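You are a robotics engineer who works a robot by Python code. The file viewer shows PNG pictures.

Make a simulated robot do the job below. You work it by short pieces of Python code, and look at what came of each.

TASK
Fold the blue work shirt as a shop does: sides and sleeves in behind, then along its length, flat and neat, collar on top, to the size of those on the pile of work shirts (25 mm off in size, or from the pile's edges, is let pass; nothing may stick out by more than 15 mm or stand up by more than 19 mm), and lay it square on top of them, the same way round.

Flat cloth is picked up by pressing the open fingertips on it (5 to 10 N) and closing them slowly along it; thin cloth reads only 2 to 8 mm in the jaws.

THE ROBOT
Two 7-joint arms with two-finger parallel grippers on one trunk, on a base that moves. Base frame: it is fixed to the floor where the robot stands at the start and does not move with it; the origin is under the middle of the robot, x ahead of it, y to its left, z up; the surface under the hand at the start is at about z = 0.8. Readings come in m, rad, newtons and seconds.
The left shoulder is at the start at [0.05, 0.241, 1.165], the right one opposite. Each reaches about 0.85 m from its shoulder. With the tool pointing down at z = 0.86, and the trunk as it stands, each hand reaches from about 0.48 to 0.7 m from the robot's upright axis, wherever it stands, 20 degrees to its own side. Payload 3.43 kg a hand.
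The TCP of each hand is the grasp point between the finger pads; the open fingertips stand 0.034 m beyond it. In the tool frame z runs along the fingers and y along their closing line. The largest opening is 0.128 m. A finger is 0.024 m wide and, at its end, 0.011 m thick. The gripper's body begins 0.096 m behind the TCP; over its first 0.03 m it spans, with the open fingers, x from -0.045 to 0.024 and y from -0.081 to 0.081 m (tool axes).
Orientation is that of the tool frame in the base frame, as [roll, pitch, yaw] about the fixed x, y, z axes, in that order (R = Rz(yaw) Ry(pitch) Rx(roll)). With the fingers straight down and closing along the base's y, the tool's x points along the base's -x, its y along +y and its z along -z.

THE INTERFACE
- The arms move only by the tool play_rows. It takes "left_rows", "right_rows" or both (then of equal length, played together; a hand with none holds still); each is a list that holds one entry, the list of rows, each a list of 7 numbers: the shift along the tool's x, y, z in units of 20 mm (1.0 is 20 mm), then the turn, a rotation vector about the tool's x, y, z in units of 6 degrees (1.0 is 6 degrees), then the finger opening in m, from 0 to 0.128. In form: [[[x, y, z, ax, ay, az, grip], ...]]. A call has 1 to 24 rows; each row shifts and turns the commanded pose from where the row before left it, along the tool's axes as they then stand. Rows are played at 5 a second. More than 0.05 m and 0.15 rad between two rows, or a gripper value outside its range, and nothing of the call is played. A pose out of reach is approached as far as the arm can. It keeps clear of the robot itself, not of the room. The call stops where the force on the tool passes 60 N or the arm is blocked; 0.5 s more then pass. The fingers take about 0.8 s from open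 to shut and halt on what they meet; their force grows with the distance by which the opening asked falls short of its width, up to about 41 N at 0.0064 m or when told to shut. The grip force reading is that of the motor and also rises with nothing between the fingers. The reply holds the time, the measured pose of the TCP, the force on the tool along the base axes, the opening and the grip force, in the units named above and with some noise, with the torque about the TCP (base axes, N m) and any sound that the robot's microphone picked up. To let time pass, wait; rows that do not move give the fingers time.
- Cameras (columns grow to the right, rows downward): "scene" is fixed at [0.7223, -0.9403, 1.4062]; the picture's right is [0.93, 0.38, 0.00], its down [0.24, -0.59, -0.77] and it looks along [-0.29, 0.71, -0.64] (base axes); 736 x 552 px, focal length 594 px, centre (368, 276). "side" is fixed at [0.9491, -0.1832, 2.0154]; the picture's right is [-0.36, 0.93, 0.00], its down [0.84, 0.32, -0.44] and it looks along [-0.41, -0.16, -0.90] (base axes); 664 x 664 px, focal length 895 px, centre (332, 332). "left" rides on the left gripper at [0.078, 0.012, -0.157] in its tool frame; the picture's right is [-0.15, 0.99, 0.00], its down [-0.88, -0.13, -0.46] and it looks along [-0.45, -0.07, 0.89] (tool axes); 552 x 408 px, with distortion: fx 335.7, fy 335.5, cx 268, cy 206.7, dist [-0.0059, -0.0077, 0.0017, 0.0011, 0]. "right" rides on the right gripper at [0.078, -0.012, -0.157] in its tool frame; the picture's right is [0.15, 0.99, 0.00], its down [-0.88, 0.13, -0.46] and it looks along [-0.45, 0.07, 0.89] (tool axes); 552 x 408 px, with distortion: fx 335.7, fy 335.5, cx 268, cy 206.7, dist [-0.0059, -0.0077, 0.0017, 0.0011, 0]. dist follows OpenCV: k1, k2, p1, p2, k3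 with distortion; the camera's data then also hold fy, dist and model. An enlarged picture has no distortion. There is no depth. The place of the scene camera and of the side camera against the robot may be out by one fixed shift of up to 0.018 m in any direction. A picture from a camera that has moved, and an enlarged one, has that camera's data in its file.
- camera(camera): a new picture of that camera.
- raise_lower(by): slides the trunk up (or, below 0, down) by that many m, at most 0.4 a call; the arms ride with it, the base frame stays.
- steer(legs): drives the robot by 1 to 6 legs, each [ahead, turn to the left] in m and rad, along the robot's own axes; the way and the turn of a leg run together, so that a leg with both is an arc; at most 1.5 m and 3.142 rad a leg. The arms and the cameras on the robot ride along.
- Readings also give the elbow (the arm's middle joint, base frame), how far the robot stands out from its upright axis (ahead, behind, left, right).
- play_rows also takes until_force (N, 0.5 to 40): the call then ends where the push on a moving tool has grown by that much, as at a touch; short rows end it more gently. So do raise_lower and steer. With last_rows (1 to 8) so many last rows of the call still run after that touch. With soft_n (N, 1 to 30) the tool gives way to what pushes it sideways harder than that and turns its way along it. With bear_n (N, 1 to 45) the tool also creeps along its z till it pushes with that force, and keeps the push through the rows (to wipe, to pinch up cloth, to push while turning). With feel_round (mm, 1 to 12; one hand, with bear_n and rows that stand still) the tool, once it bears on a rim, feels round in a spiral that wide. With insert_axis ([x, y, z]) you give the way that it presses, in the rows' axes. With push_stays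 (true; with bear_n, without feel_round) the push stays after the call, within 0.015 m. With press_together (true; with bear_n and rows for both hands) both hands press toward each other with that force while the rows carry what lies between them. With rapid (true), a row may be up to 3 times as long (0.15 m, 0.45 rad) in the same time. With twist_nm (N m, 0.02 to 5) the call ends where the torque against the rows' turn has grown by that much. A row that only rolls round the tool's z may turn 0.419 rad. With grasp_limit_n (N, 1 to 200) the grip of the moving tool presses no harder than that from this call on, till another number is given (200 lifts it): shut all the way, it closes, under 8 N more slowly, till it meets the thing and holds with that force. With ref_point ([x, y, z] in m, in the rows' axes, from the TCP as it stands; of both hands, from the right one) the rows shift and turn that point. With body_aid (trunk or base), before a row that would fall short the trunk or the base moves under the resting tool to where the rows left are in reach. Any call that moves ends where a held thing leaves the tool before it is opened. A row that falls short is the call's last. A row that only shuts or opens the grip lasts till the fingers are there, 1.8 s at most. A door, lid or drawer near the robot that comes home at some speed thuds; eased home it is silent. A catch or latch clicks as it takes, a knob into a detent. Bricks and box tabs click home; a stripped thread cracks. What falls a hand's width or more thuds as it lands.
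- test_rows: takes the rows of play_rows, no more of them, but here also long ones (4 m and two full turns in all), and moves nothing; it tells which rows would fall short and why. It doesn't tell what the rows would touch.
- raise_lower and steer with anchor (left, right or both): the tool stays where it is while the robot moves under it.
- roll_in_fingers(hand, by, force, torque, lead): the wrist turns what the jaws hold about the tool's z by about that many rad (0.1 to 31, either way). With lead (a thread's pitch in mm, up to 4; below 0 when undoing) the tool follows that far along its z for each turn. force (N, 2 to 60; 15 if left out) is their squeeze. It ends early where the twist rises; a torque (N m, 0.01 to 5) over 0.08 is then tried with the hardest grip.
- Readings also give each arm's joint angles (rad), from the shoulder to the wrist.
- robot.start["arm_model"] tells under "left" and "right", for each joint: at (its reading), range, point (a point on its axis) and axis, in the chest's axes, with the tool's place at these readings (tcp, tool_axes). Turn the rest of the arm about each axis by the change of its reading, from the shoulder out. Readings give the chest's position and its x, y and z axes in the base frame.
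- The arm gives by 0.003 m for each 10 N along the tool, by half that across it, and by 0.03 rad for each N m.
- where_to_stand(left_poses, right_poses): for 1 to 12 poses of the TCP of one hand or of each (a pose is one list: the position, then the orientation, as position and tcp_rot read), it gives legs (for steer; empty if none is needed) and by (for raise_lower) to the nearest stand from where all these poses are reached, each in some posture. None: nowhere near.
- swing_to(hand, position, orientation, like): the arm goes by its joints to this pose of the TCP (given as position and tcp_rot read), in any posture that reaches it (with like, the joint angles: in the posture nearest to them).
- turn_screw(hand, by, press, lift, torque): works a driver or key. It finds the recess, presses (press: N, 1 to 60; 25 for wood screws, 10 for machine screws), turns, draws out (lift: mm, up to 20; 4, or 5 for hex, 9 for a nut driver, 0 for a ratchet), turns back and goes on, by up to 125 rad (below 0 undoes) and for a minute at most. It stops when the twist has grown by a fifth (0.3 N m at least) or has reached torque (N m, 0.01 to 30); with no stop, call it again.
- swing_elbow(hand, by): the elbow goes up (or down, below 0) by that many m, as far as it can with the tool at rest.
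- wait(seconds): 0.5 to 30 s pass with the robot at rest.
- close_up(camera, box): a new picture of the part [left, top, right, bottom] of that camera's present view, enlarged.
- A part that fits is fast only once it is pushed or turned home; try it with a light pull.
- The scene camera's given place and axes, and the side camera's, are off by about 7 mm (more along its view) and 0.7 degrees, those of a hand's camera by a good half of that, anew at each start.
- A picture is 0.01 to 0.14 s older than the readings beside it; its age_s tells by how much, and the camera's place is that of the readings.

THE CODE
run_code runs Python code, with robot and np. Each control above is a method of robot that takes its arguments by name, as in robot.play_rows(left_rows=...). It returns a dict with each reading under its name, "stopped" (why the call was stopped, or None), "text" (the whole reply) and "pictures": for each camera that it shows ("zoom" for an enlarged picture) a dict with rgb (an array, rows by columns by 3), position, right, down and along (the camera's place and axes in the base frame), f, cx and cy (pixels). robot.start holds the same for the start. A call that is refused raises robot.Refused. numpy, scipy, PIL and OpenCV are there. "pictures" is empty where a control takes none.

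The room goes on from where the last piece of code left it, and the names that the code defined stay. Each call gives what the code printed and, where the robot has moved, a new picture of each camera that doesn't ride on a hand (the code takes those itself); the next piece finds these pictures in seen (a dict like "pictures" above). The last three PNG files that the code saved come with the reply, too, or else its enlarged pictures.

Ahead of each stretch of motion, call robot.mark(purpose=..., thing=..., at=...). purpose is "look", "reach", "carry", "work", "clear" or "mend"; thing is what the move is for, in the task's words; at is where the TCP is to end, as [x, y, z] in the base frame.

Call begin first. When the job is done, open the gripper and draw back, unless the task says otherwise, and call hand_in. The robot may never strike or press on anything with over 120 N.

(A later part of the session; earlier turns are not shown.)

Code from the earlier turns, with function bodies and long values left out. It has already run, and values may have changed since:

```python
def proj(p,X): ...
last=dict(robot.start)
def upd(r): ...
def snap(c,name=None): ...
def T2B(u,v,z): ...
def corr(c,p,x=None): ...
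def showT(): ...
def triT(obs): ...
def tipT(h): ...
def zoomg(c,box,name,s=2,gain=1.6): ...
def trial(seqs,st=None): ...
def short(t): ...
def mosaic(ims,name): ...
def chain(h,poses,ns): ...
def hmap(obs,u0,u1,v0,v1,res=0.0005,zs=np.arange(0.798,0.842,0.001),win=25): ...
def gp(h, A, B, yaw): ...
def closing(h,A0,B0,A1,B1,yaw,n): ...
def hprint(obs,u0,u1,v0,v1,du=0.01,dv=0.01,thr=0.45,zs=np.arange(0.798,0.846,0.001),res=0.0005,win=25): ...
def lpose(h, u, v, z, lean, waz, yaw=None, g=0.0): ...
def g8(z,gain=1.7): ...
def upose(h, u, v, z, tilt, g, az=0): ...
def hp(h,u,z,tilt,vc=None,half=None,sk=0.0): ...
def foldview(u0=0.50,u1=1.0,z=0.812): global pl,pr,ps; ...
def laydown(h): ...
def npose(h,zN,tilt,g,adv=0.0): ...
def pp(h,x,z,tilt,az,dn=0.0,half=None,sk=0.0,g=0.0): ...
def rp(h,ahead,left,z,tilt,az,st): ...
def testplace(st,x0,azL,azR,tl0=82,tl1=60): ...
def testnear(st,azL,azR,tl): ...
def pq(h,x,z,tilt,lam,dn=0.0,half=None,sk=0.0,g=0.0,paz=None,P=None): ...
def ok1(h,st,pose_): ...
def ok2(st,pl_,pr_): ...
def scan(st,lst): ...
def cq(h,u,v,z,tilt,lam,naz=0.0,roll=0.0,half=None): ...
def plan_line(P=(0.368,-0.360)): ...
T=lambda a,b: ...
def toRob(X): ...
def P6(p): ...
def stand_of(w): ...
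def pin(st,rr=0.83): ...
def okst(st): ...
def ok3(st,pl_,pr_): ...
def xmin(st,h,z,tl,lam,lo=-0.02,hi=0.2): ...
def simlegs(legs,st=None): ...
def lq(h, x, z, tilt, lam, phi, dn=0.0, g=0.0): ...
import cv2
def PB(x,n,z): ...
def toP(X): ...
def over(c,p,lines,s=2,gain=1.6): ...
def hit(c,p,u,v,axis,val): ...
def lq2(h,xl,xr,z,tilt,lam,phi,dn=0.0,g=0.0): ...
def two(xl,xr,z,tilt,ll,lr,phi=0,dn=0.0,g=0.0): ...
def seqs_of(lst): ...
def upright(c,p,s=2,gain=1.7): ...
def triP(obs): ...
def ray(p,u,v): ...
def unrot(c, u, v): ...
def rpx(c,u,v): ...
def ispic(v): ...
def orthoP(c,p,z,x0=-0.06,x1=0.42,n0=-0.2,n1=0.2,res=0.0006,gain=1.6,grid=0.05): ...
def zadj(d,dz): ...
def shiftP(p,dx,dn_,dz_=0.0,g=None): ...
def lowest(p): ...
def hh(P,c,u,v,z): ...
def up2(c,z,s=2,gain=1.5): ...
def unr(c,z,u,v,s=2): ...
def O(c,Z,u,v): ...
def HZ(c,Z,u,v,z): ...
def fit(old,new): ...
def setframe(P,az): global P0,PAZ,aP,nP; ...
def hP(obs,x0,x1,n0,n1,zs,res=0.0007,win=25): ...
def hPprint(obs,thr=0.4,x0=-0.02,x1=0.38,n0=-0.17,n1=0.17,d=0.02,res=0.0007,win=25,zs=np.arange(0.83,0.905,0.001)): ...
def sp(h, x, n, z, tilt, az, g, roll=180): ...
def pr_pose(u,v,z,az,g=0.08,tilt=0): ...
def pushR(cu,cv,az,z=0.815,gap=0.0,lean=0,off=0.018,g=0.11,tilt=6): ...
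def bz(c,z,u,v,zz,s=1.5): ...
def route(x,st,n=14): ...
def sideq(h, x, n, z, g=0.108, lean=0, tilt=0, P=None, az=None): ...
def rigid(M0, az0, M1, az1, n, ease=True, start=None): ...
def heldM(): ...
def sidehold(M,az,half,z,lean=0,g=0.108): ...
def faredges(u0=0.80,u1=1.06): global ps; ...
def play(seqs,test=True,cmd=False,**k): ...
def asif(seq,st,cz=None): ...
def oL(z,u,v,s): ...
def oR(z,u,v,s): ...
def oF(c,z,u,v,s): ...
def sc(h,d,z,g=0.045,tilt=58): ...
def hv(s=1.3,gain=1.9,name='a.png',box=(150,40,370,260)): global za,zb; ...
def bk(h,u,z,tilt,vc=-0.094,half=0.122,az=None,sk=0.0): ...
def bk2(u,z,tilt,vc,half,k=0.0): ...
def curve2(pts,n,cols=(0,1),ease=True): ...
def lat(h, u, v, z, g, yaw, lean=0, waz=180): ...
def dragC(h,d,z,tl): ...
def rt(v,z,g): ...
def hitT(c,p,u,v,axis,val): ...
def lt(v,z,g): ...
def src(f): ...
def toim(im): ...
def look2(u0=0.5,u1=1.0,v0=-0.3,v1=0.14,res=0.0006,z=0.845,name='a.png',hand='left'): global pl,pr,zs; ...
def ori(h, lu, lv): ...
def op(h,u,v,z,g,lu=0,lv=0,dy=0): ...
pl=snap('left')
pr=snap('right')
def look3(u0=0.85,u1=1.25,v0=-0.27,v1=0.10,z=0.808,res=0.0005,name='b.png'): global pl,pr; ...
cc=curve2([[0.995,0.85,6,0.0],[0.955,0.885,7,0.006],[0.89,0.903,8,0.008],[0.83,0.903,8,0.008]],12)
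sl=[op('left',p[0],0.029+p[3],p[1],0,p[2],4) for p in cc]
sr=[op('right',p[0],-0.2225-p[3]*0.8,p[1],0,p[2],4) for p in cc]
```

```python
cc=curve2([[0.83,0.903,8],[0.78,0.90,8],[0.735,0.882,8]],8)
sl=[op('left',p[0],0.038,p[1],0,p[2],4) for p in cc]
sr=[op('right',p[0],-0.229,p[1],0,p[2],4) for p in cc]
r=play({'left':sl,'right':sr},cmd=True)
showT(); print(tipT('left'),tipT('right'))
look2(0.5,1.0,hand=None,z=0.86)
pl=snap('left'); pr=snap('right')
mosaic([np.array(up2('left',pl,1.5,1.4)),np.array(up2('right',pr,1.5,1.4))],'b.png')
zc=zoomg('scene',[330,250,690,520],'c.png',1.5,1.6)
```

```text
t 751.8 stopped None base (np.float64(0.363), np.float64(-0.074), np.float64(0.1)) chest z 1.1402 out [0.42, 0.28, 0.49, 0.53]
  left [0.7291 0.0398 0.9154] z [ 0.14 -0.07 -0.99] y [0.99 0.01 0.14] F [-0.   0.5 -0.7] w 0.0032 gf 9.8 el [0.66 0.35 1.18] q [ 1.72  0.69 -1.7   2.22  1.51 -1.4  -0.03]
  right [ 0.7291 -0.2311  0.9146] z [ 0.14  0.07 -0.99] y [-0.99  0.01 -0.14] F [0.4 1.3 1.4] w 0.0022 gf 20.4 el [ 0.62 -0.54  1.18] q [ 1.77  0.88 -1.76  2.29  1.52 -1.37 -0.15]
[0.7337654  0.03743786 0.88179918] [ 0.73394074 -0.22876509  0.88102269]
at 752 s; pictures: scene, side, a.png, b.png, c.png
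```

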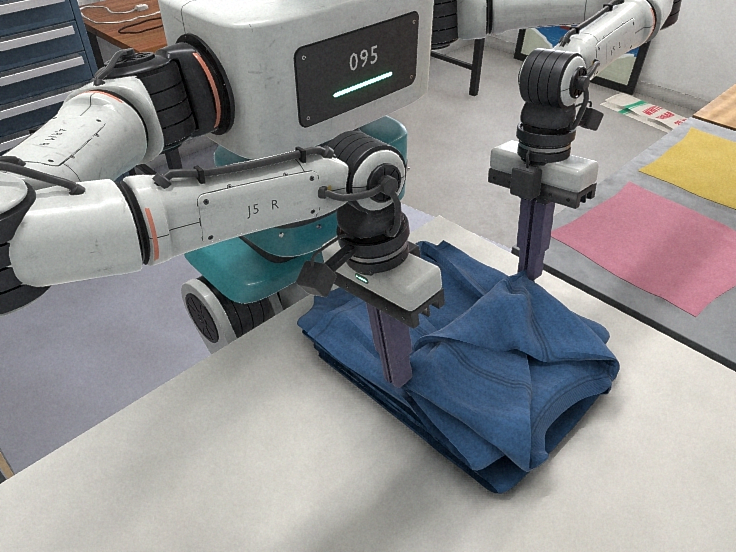

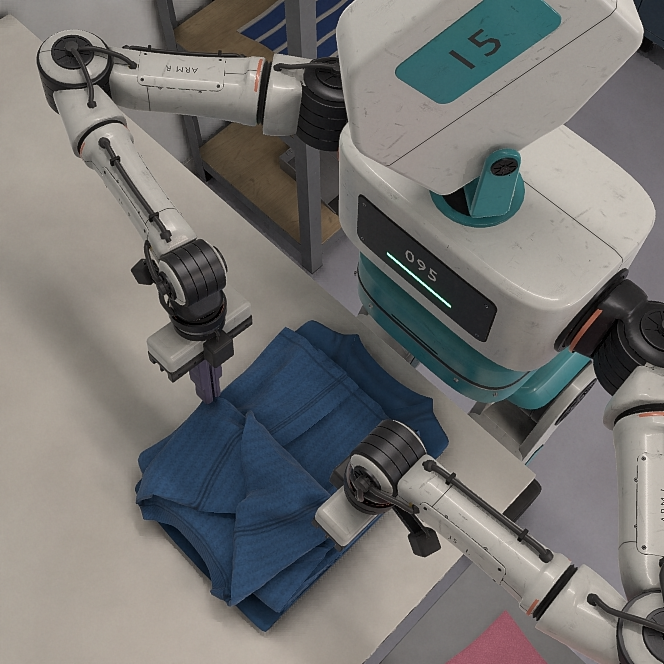

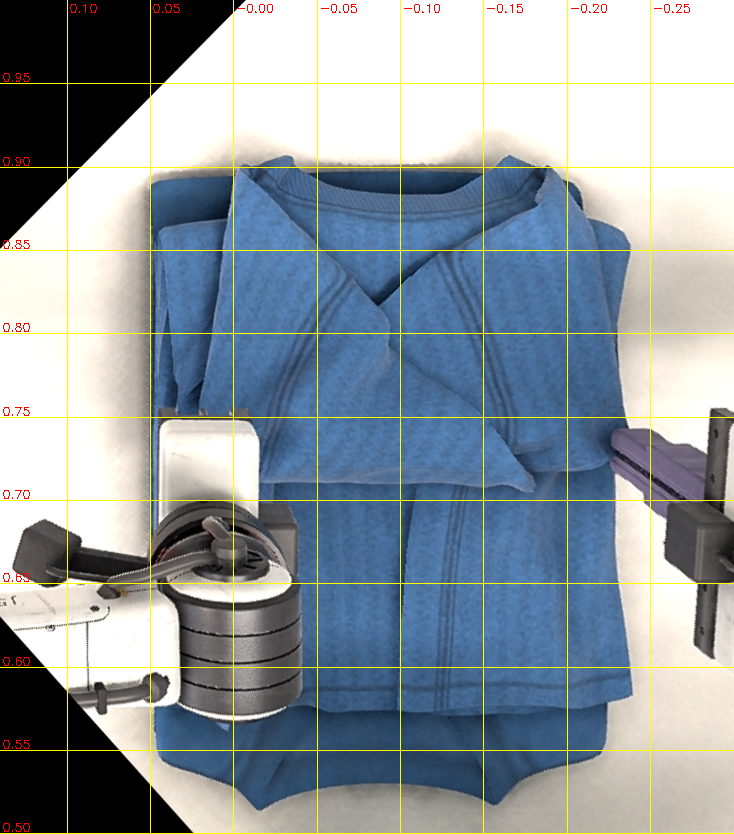

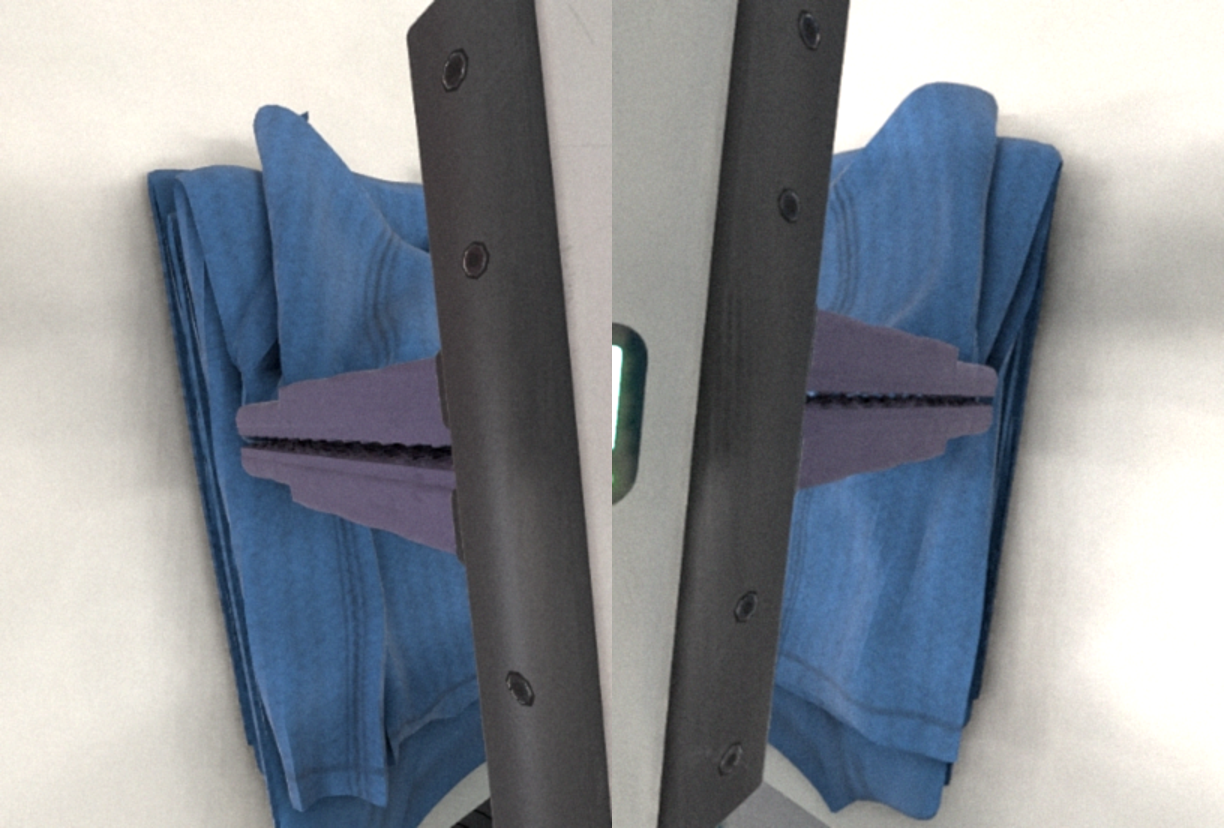

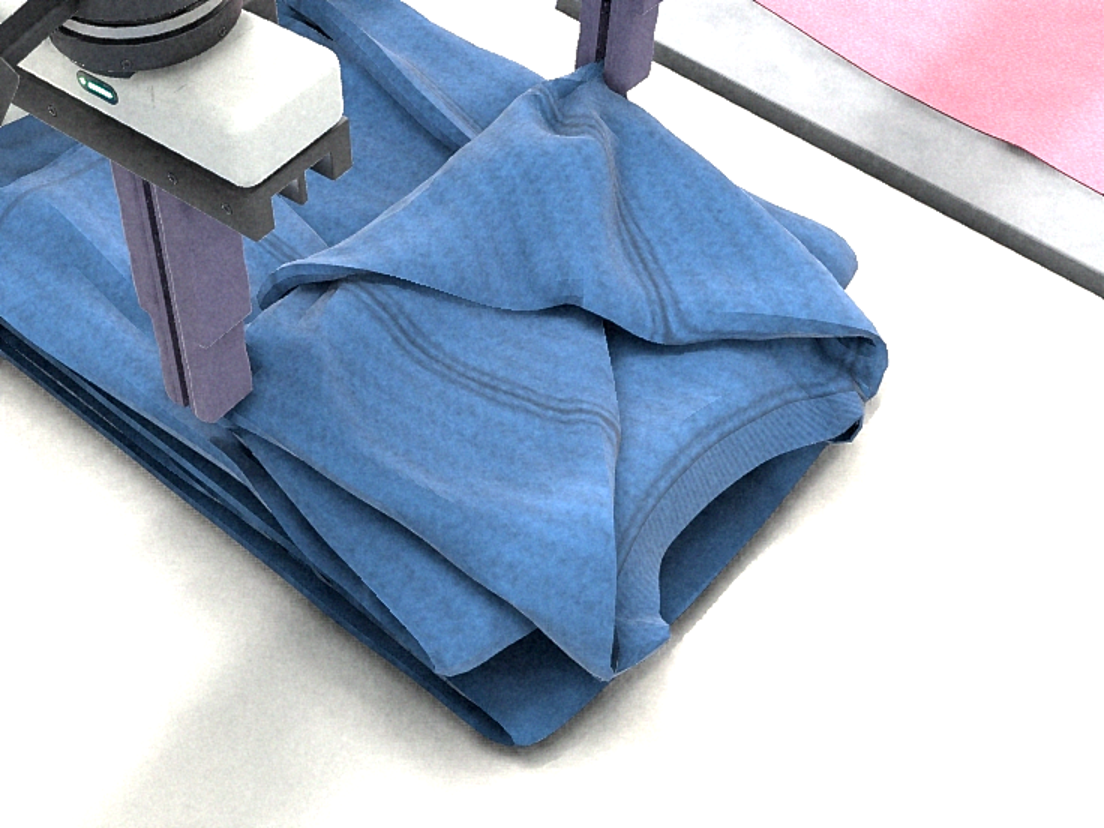

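```python
sl=chain('left',[op('left',0.732,0.039,0.864,0.0,8,4),op('left',0.732,0.039,0.864,0.024,8,4),op('left',0.735,0.042,0.905,0.03,6,4),op('left',0.85,0.03,0.95,0.035,0,4)],[3,3,3,6])
sr=chain('right',[op('right',0.732,-0.23,0.864,0.0,8,4),op('right',0.732,-0.23,0.864,0.024,8,4),op('right',0.735,-0.233,0.905,0.03,6,4),op('right',0.85,-0.22,0.95,0.035,0,4)],[3,3,3,6])
robot.mark(purpose='reach',thing='shoulders of the blue work shirt',at=T2B(0.85,0.03,0.984).tolist())
r=play({'left':sl,'right':sr},cmd=True)
showT(); print(tipT('left'),tipT('right'))
look2(0.5,1.0,hand=None,z=0.86)
pl=snap('left'); pr=snap('right')
mosaic([np.array(up2('left',pl,1.5,1.4)),np.array(up2('right',pr,1.5,1.4))],'b.png')
zc=zoomg('scene',[330,250,690,520],'c.png',1.5,1.6)
```

```text
t 755.7 stopped None base (np.float64(0.363), np.float64(-0.074), np.float64(0.1)) chest z 1.1391 out [0.55, 0.28, 0.43, 0.47]
  left [0.8492 0.0315 0.9841] z [-0.   -0.07 -1.  ] y [ 1.  0. -0.] F [-4.   0.9 -1.5] w 0.0326 gf 0.0 el [0.69 0.3  1.2 ] q [ 1.79  0.5  -1.62  1.57  1.8  -1.57 -0.5 ]
  right [ 0.849  -0.2226  0.9833] z [ 0.    0.07 -1.  ] y [-1.  0. -0.] F [-0.5  0.2  1.4] w 0.0335 gf 0.0 el [ 0.67 -0.48  1.2 ] q [ 1.83  0.63 -1.68  1.62  1.82 -1.54 -0.58]
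[0.84914543 0.0292137  0.95017862] [ 0.84906348 -0.22016125  0.94938809]
at 756 s; pictures: scene, side, a.png, b.png, c.png
```

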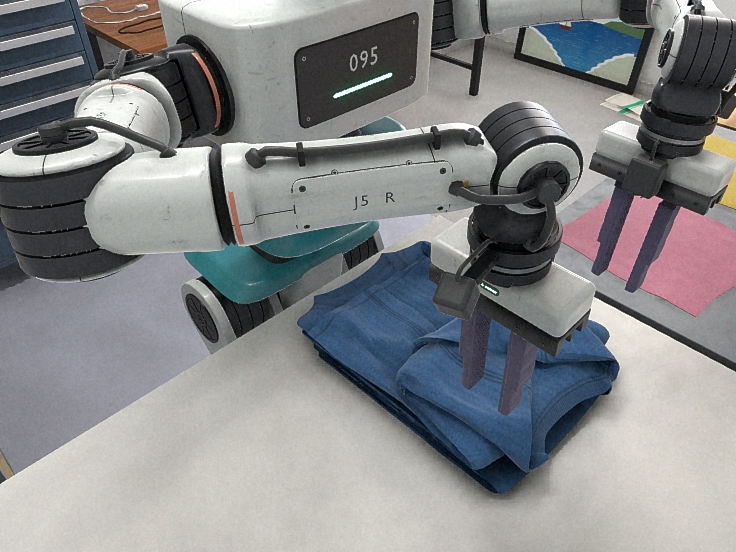

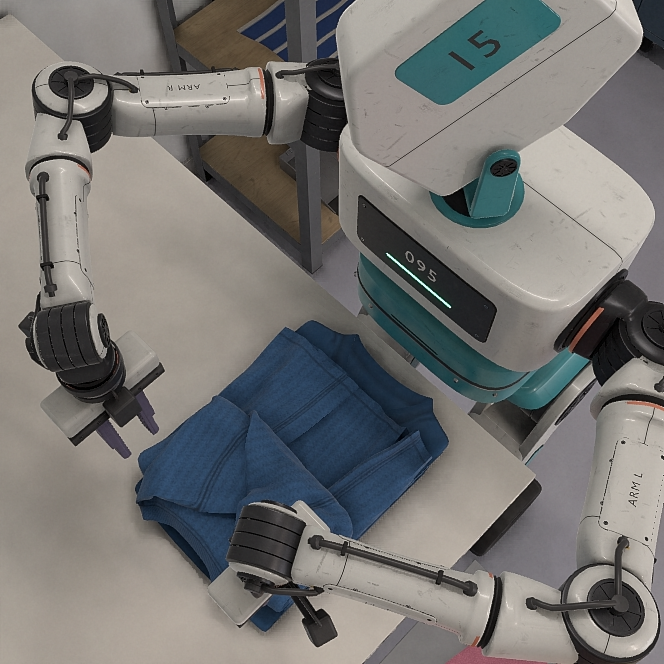

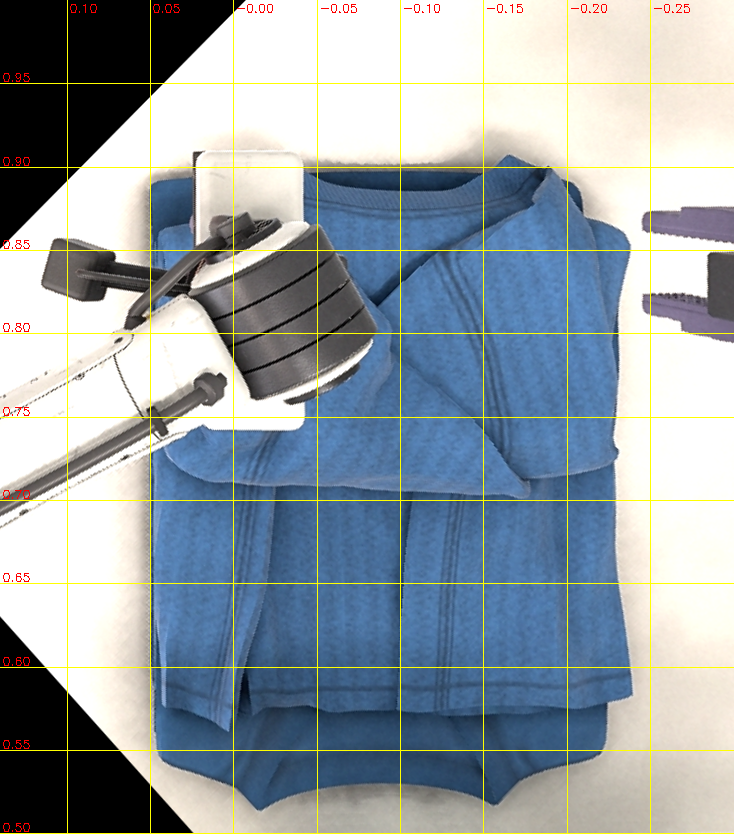

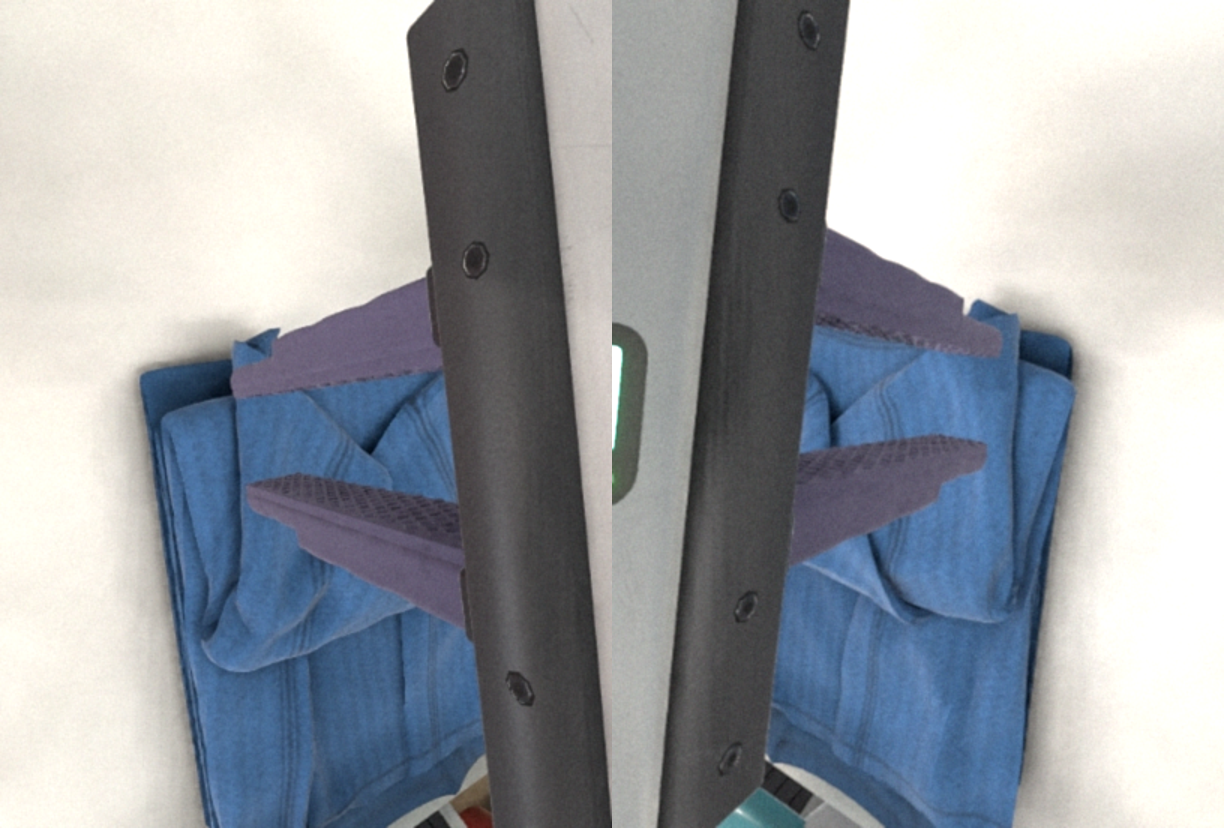

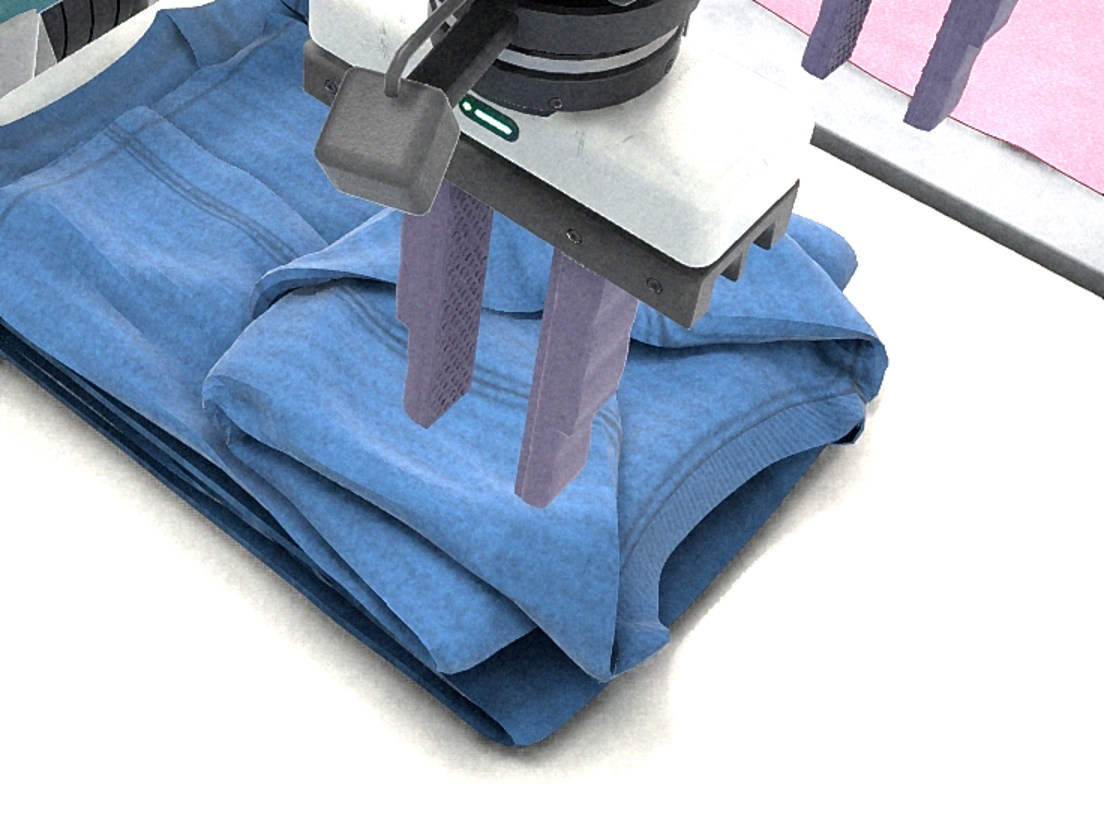

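```python
zL=robot.close_up(camera='left',box=[180,100,420,280])['pictures']['zoom']
zR=robot.close_up(camera='right',box=[150,100,390,280])['pictures']['zoom']
zC=robot.close_up(camera='scene',box=[470,320,650,480])['pictures']['zoom']
zS=robot.close_up(camera='side',box=[120,440,300,620])['pictures']['zoom']
def gridim(z,gain=1.5,step=50):
    im=g8(z,gain).copy()
    for x in range(0,im.shape[1],step):
        cv2.line(im,(x,0),(x,6),(255,255,0),1); cv2.putText(im,str(x),(x+1,16),cv2.FONT_HERSHEY_SIMPLEX,0.3,(255,0,0),1)
    for y in range(0,im.shape[0],step):
        cv2.line(im,(0,y),(6,y),(255,255,0),1); cv2.putText(im,str(y),(8,y+4),cv2.FONT_HERSHEY_SIMPLEX,0.3,(255,0,0),1)
    return im
mosaic([gridim(zL),gridim(zR)],'a.png'); mosaic([gridim(zC),gridim(zS,2.0)],'b.png')
print([z['rgb'].shape for z in (zL,zR,zC,zS)])
_=hprint([('left',zL),('right',zR),('scene',zC),('side',zS)],0.78,0.92,-0.24,0.05,du=0.01,dv=0.01,zs=np.arange(0.825,0.90,0.001),thr=0.4,win=21)
```

```text
[(411, 552, 3), (411, 552, 3), (552, 736, 3), (664, 664, 3)]
        40   30   20   10   -0  -10  -20  -30  -40  -50  -60  -70  -80  -90 -100 -110 -120 -130 -140 -150 -160 -170 -180 -190 -200 -210 -220 -230
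0.910    .    .    .    .   99   25   25    .    .    .    .    .    .    .    .    .    .    .    .    .    .    .    .    .    .    .    .    .
0.900    .    .    .    .   65    .    .    .    .    .    .    .    .    .    .    .    .    .    .    .    .    .    .    .    .    .    .    .
0.890    .    .    .    .   67    .    .    .    .    .    .    .    .    .    .    .    .    .    .   25    .    .    .    .    .    .    .    .
0.880    .    .    .    .   78    .    .    .    .    .    .    .    .    .    .    .    .    .    .    .    .    .    .    .    .    .    .    .
0.870    .    .    .    .    .    .    .    .    .    .    .    .    .   38   39    .    .    .    .    .    .    .    .    .    .    .    .    .
0.860    .    .    .    .    .    .    .    .   43    .    .    .   54   55   33   57   59    .    .    .    .    .    .    .    .    .    .    .
0.850    .    .    .    .    .    .    .    .    .    .    .    .   52    .    .    .    .    .    .    .    .    .    .    .    .    .    .    .
0.840    .    .    .    .    .    .    .    .    .    .    .    .   51    .    .    .    .    .    .    .    .    .    .    .    .    .    .    .
0.830    .    .    .    .    .    .    .    .    .    .    .    .    .    .    .    .    .    .    .    .    .    .    .    .    .    .    .    .
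0.820    .    .    .    .    .    .    .    .    .    .    .    .    .    .    .    .    .    .    .    .    .    .    .    .    .    .    .    .
0.810    .    .    .    .    .    .    .    .    .    .    .    .    .    .    .    .    .    .    .    .    .    .    .    .    .    .    .    .
0.800    .    .    .    .    .    .    .    .    .    .    .    .    .    .    .    .    .    .    .    .    .    .    .    .    .    .    .    .
0.790    .    .    .    .    .    .    .    .    .    .    .    .    .    .    .    .    .    .    .    .    .    .    .    .    .    .    .    .
at 756 s; pictures: a.png, b.png
```

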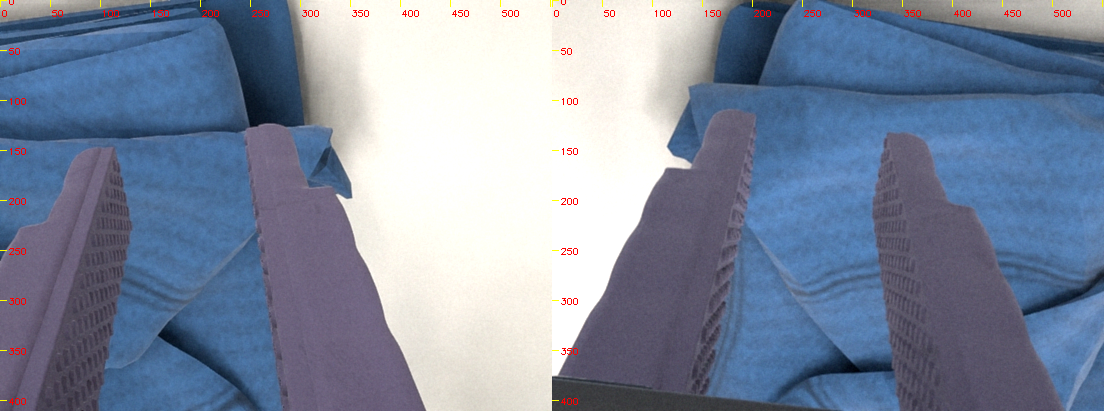

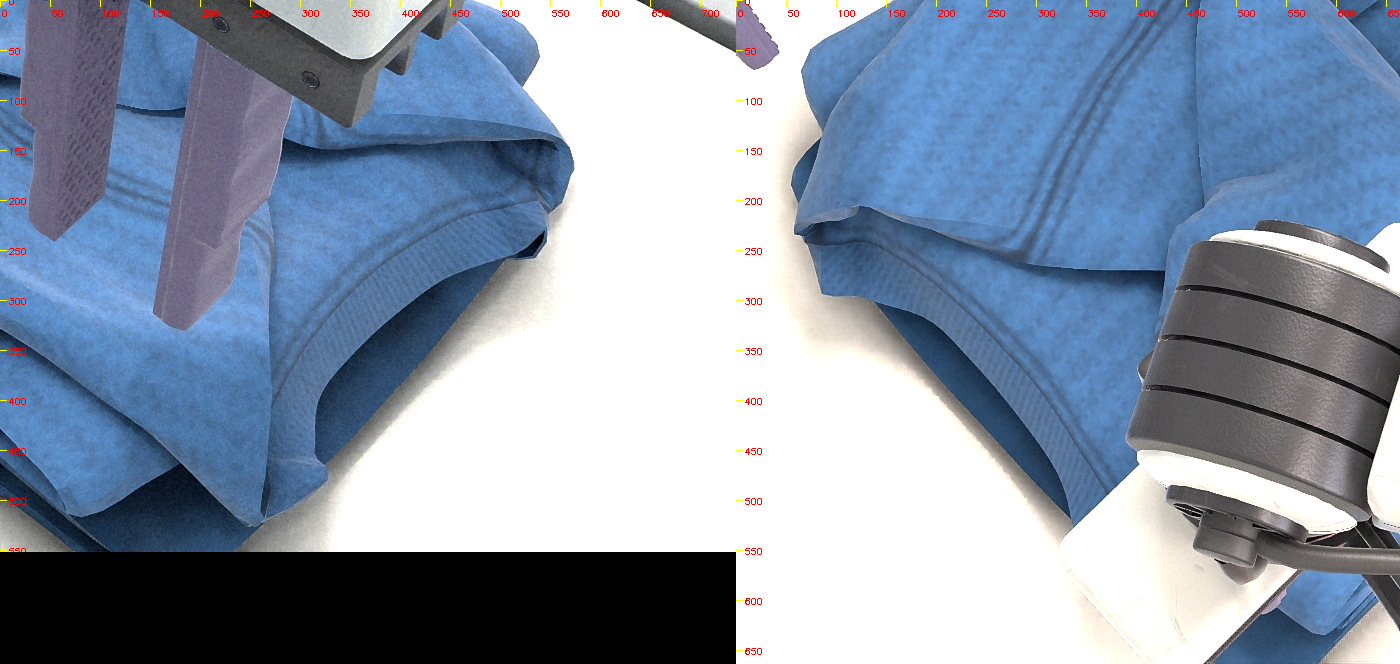

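```python
print('L tip',triT([('left',zL,351,197),('scene',zC,537,257)]))
print('L corner',triT([('left',zL,331,128),('scene',zC,570,175)]))
print('L sh pt',triT([('left',zL,170,305),('scene',zC,325,145)]))
print('R tip',triT([('right',zR,116,148),('scene',zC,326,480),('side',zS,86,293)]))
print('R corner',triT([('right',zR,137,86),('scene',zC,258,524),('side',zS,59,233)]))
print('R sh pt',triT([('right',zR,255,305),('scene',zC,268,240),('side',zS,285,258)]))
def edge3(c1,z1,pts,c2,z2,poly):
    poly=np.array(poly,float); P=np.vstack([np.linspace(poly[i],poly[i+1],60) for i in range(len(poly)-1)])
    p2=corr(c2,z2)
    for a in pts:
        best=None
        for z in np.arange(0.83,0.91,0.0005):
            X=hitT(c1,z1,a[0],a[1],2,z); q=proj(p2,T2B(*X)); d=np.linalg.norm(P-q,axis=1).min()
            if best is None or d<best[0]: best=(d,X)
        print(a,best[1],round(best[0],1))
print('left lower'); edge3('left',zL,[(175,311),(215,270),(255,233)],'scene',zC,[(290,140),(325,148),(400,147),(460,141),(530,137),(556,142)])
print('left upper'); edge3('left',zL,[(175,311),(215,270),(255,233)],'scene',zC,[(300,125),(380,114),(440,114),(500,120),(555,133),(573,160)])
print('right'); edge3('side',zS,[(70,225),(100,213),(125,207),(170,225),(220,243),(285,262)],'scene',zC,[(268,200),(271,300),(270,400),(266,470),(258,524)])
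print('right r'); edge3('right',zR,[(198,228),(230,272),(255,305)],'scene',zC,[(268,200),(271,300),(270,400),(266,470),(258,524)])
print('right rs'); edge3('right',zR,[(198,228),(230,272),(255,305)],'side',zS,[(70,225),(100,213),(125,207),(170,225),(220,243),(285,262),(350,269)])
_=hprint([('scene',zC),('side',zS)],0.80,0.92,-0.22,-0.04,du=0.01,dv=0.01,zs=np.arange(0.825,0.90,0.001),thr=0.4,win=21)
```

```text
L tip (array([ 0.9068, -0.0424,  0.8396]), [[-2.3, 0.8], [3.1, 1.1]])
L corner (array([ 0.8986, -0.0066,  0.8469]), [[-3.9, 1.5], [4.7, 1.6]])
L sh pt (array([ 0.8291, -0.0703,  0.8613]), [[8.8, -3.5], [-9.7, -7.0]])
R tip (array([ 0.9057, -0.171 ,  0.8411]), [[0.0, -3.8], [5.7, -1.7], [2.9, -2.4]])
R corner (array([ 0.8987, -0.1968,  0.836 ]), [[0.6, -2.4], [5.1, -0.1], [2.1, -2.3]])
R sh pt (array([ 0.8448, -0.1221,  0.8682]), [[-11.8, -11.4], [4.3, -10.4], [11.5, -9.0]])
left lower
(175, 311) [ 0.8267 -0.0752  0.861 ] 0.6
(215, 270) [ 0.8465 -0.0575  0.86  ] 0.7
(255, 233) [ 0.8651 -0.0397  0.864 ] 0.6
left upper
(175, 311) [ 0.8276 -0.0703  0.868 ] 0.3
(215, 270) [ 0.8473 -0.0495  0.8725] 0.7
(255, 233) [ 0.865  -0.0345  0.873 ] 0.5
right
(70, 225) [ 0.8952 -0.1943  0.8415] 0.0
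(100, 213) [ 0.8856 -0.1826  0.8635] 0.5
(125, 207) [ 0.8785 -0.1744  0.874 ] 0.5
(170, 225) [ 0.8708 -0.1609  0.866 ] 0.5
(220, 243) [ 0.862  -0.1455  0.8595] 0.2
(285, 262) [ 0.8495 -0.1259  0.853 ] 0.3
right r
(198, 228) [ 0.8663 -0.1577  0.879 ] 0.1
(230, 272) [ 0.8516 -0.135   0.8725] 0.2
(255, 305) [ 0.8389 -0.1149  0.8655] 0.0
right rs
(198, 228) [ 0.8668 -0.1513  0.868 ] 0.2
(230, 272) [ 0.8515 -0.1264  0.8595] 0.2
(255, 305) [ 0.8385 -0.11    0.8585] 0.2
       -50  -60  -70  -80  -90 -100 -110 -120 -130 -140 -150 -160 -170 -180 -190 -200 -210
0.910   43   41   35   37   25   25   25   27   25   30    .   49   41    .    .   50   52
0.900   35   37   25   25   64   71   77   82   83   73    .    .   36   29    .    .   49
0.890   65   34   36   38   39   40   41   43   46   25   25   28    .   56   50    .   43
0.880    .   49   50   37   39   40   42   43   45   72   25    .   74    .    .   47   72
0.870   94   52   54   53   55   56   61   64   69   72   64   68    .   91   62   92    .
0.860   64   61   42   61   62   93   64   57   57   59   63   75   53   52   78   37   64
0.850   62   61   62   41   69   80   45   51   59   63    .   41   40   38   52   78   51
0.840    .   98   45   50   64   95   57   53    .    .   80    .   40   70   37   78   53
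0.830    .   36   72   91   48   73   57    .    .    .    .   30   42   54   27   77   43
0.820    .   58   53   95   89   41    .    .    .    .    .   29   41   41   91   76   45
0.810   28   28   30   82   96   98    .    .    .   69   68   28   29   70   82   66   63
at 756 s; pictures: none, as the robot has not moved
```

```python
def flipseq(h,pts,n):
    cc=curve2(pts,n,cols=(0,2))
    return [op(h,p[0],p[1],p[2],0.0,p[3],p[4],p[5]) for p in cc]
for bu in (0.10,0.05,0.0):
    st=(bu,-0.072,0)
    T={'left':flipseq('left',[[0.715,0.022,1.015,10,2,0],[0.63,0.022,0.995,35,2,0],[0.565,0.022,0.935,52,2,0],[0.546,0.022,0.865,60,2,0]],20),
       'right':flipseq('right',[[0.715,-0.21,1.015,10,2,0],[0.63,-0.21,0.995,35,2,0],[0.565,-0.21,0.935,52,2,0],[0.546,-0.21,0.865,60,2,0]],20)}
    print(bu,short(trial(T,st)))
sl=chain('left',[op('left',0.870,-0.018,0.90,0.026,0,4,-38),op('left',0.870,-0.0194,0.858,0.026,0,4,-38)],[7,4])
sr=chain('right',[op('right',0.871,-0.181,0.90,0.026,0,4,29),op('right',0.871,-0.1793,0.859,0.026,0,4,29)],[7,4])
print(trial({'left':sl,'right':sr}))
```

```text
0.1 right hand would fall short: row 14, 15, 16, 17, 18 (row 14: joint 4 at its end (1 is at the shoulder); short by 0.007 m and 0.017 rad; another posture of the arm reaches the last pose)
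0.05 every row is in reach
0.0 left hand would fall short: row 1 (row 1: the arm is stretched; short by 0.025 m and 0.017 rad; another posture of the arm reaches the last pose) | right hand would fall short: row 1 (row 1: the arm is stretched; short by 0.014 m and 0.017 rad; another posture of the arm reaches the last pose)
every row is in reach
at 756 s; pictures: scene, side
```

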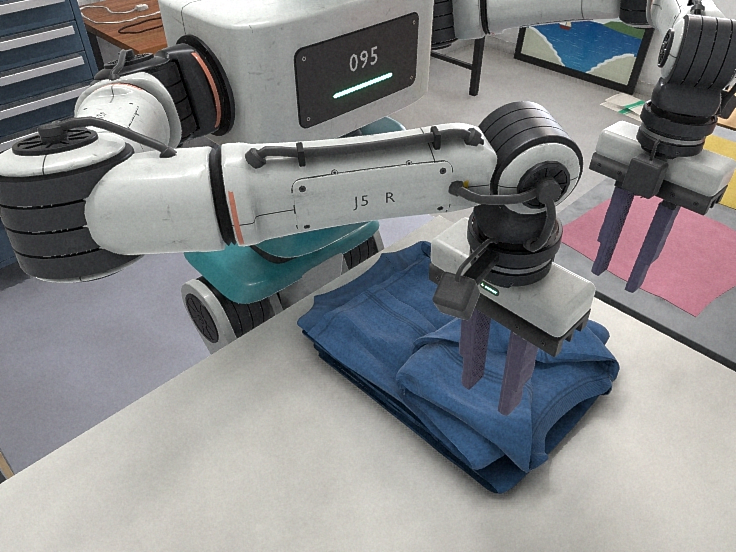

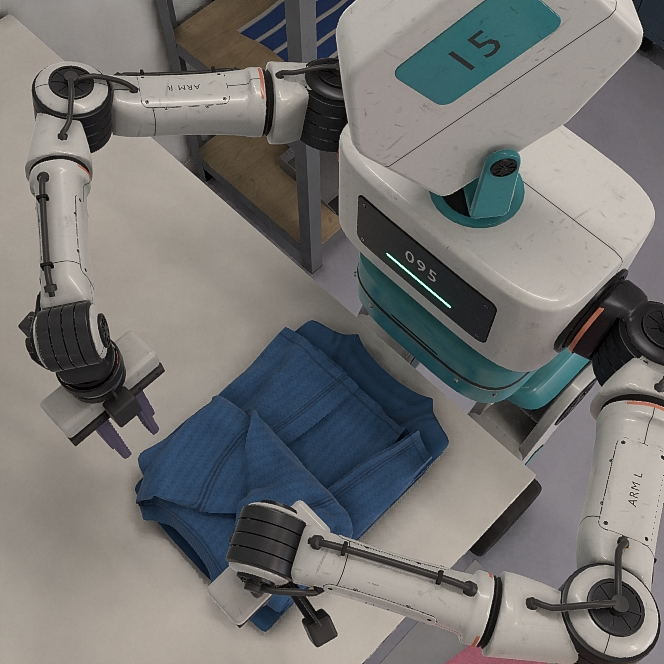

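```python
robot.mark(purpose='reach',thing='shoulders of the blue work shirt',at=T2B(0.87,-0.017,0.892).tolist())
r=play({'left':sl,'right':sr},cmd=True)
showT(); print(tipT('left'),tipT('right'))
hv(1.3,1.5)
zc=zoomg('scene',[460,320,660,490],'c.png',1.5,1.6)
zs=zoomg('side',[110,440,300,630],'b.png',1.3,2.0)
```

```text
t 758.5 stopped None base (np.float64(0.363), np.float64(-0.074), np.float64(0.1)) chest z 1.1391 out [0.58, 0.28, 0.39, 0.44]
  left [ 0.8683 -0.0179  0.8919] z [-0.   -0.07 -1.  ] y [ 0.79 -0.61  0.04] F [-0.9  3.   1.5] w 0.0272 gf 0.0 el [0.71 0.25 1.15] q [ 1.6   0.34 -1.66  1.43  1.65 -1.44 -1.15]
  right [ 0.8704 -0.1813  0.8917] z [-0.    0.07 -1.  ] y [-0.88 -0.48 -0.03] F [0.2 0.1 1.5] w 0.016 gf 0.1 el [ 0.7  -0.44  1.16] q [ 1.65  0.49 -1.72  1.51  1.69 -1.4  -1.07]
[ 0.86829201 -0.02032388  0.85798942] [ 0.87031591 -0.17895778  0.85778438]
at 759 s; pictures: scene, side, a.png, c.png, b.png
```

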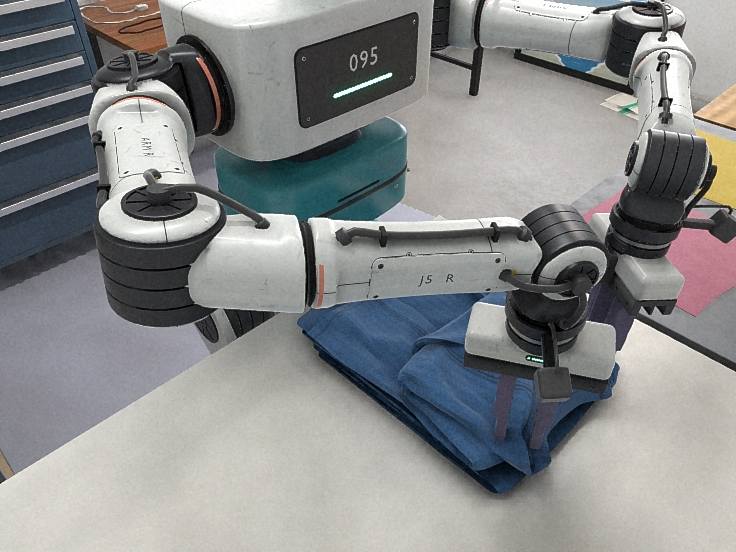

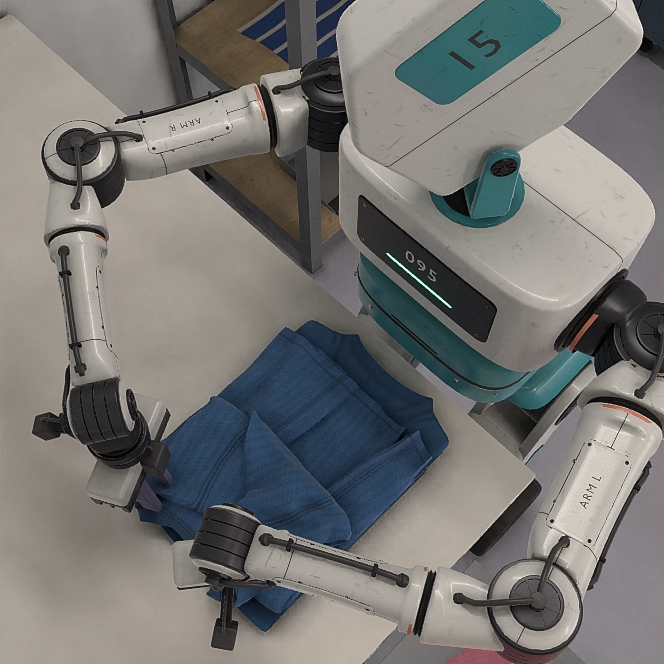

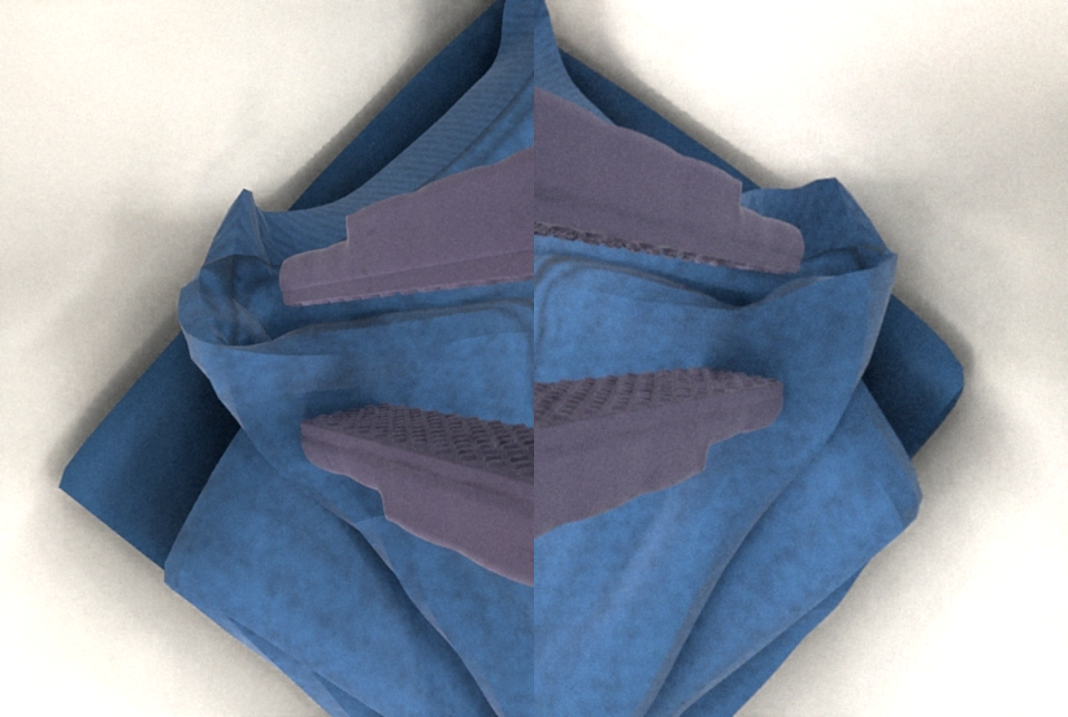

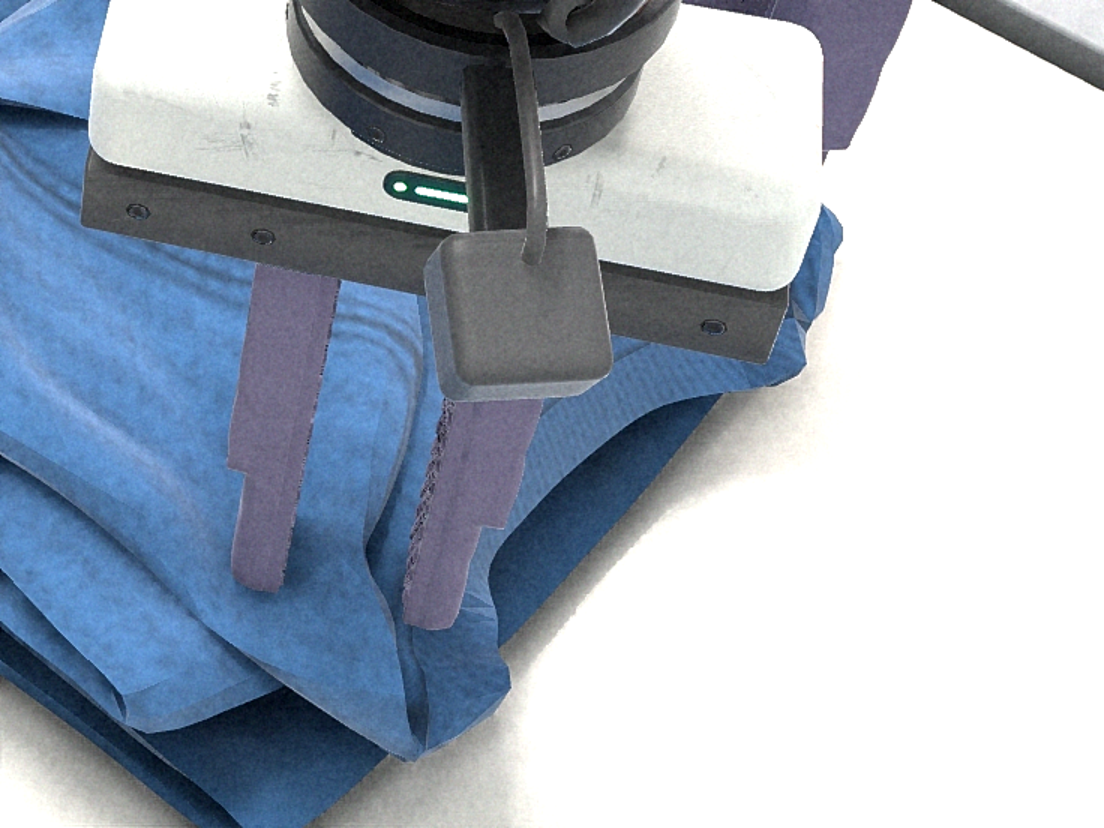

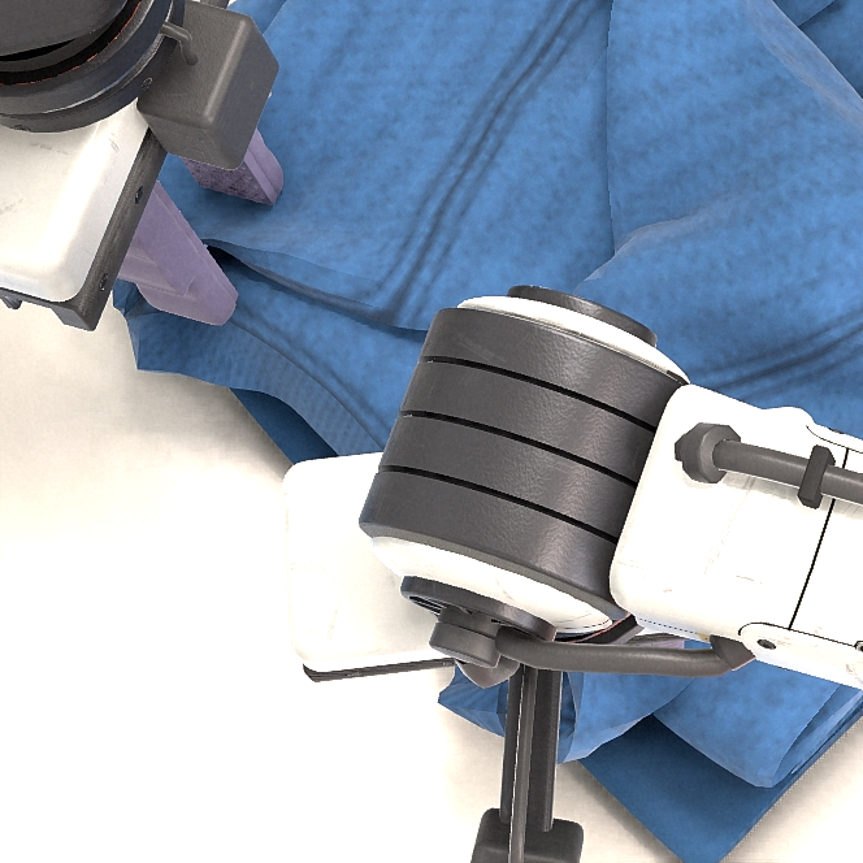

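```python
robot.mark(purpose='work',thing='shoulders of the blue work shirt (turn the collar part over)',at=T2B(0.52,0.022,0.88).tolist())
sl=chain('left',[op('left',0.869,-0.0194,0.8545,0.026,-11,6,-38),op('left',0.872,-0.022,0.8535,0.0,-11,6,-38),op('left',0.872,-0.022,0.8535,0.0,-11,6,-38)],[3,4,4])
sr=chain('right',[op('right',0.871,-0.1793,0.855,0.026,-11,6,29),op('right',0.874,-0.1775,0.854,0.0,-11,6,29),op('right',0.874,-0.1775,0.854,0.0,-11,6,29)],[3,4,4])
print(trial({'left':sl,'right':sr}))
r=play({'left':sl,'right':sr},cmd=True)
showT()
if max(last['right_grip_width'],last['left_grip_width'])>0.009:
    upd(robot.wait(seconds=0.5)); print(last['left_grip_width'],last['right_grip_width'])
sl=chain('left',[op('left',0.868,-0.012,0.885,0.0,-5,5,-30)],[4])
sr=chain('right',[op('right',0.869,-0.184,0.885,0.0,-5,5,24)],[4])
r=play({'left':sl,'right':sr},cmd=True)
showT()
hv(1.3,1.5)
zc=zoomg('scene',[440,290,680,490],'c.png',1.5,1.6)
```

```text
every row is in reach
t 767.5 stopped None base (np.float64(0.363), np.float64(-0.074), np.float64(0.1)) chest z 1.1391 out [0.63, 0.28, 0.36, 0.41]
  left [ 0.8777 -0.0194  0.8869] z [-0.19 -0.1  -0.98] y [ 0.77 -0.63 -0.09] F [-1.9  1.9 -1.4] w 0.0025 gf 13.3 el [0.72 0.22 1.13] q [ 1.55  0.24 -1.61  1.13  1.79 -1.57 -1.36]
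  right [ 0.8797 -0.1807  0.8861] z [-0.19  0.1  -0.98] y [-0.86 -0.5   0.12] F [-0.1 -0.3  0.9] w 0.0034 gf 13.3 el [ 0.71 -0.41  1.14] q [ 1.59  0.39 -1.68  1.22  1.83 -1.54 -1.27]
t 768.8 stopped None base (np.float64(0.363), np.float64(-0.074), np.float64(0.1)) chest z 1.1393 out [0.6, 0.28, 0.38, 0.43]
  left [ 0.8706 -0.0101  0.9187] z [-0.09 -0.09 -0.99] y [ 0.86 -0.51 -0.04] F [-0.7  1.4 -1.3] w 0.0025 gf 14.1 el [0.71 0.25 1.16] q [ 1.64  0.33 -1.64  1.32  1.77 -1.52 -1.11]
  right [ 0.8714 -0.1873  0.9174] z [-0.09  0.09 -0.99] y [-0.91 -0.42  0.05] F [-0.3  0.3  0. ] w 0.0034 gf 12.5 el [ 0.7  -0.44  1.17] q [ 1.68  0.48 -1.7   1.41  1.81 -1.49 -1.08]
at 769 s; pictures: scene, side, a.png, c.png
```

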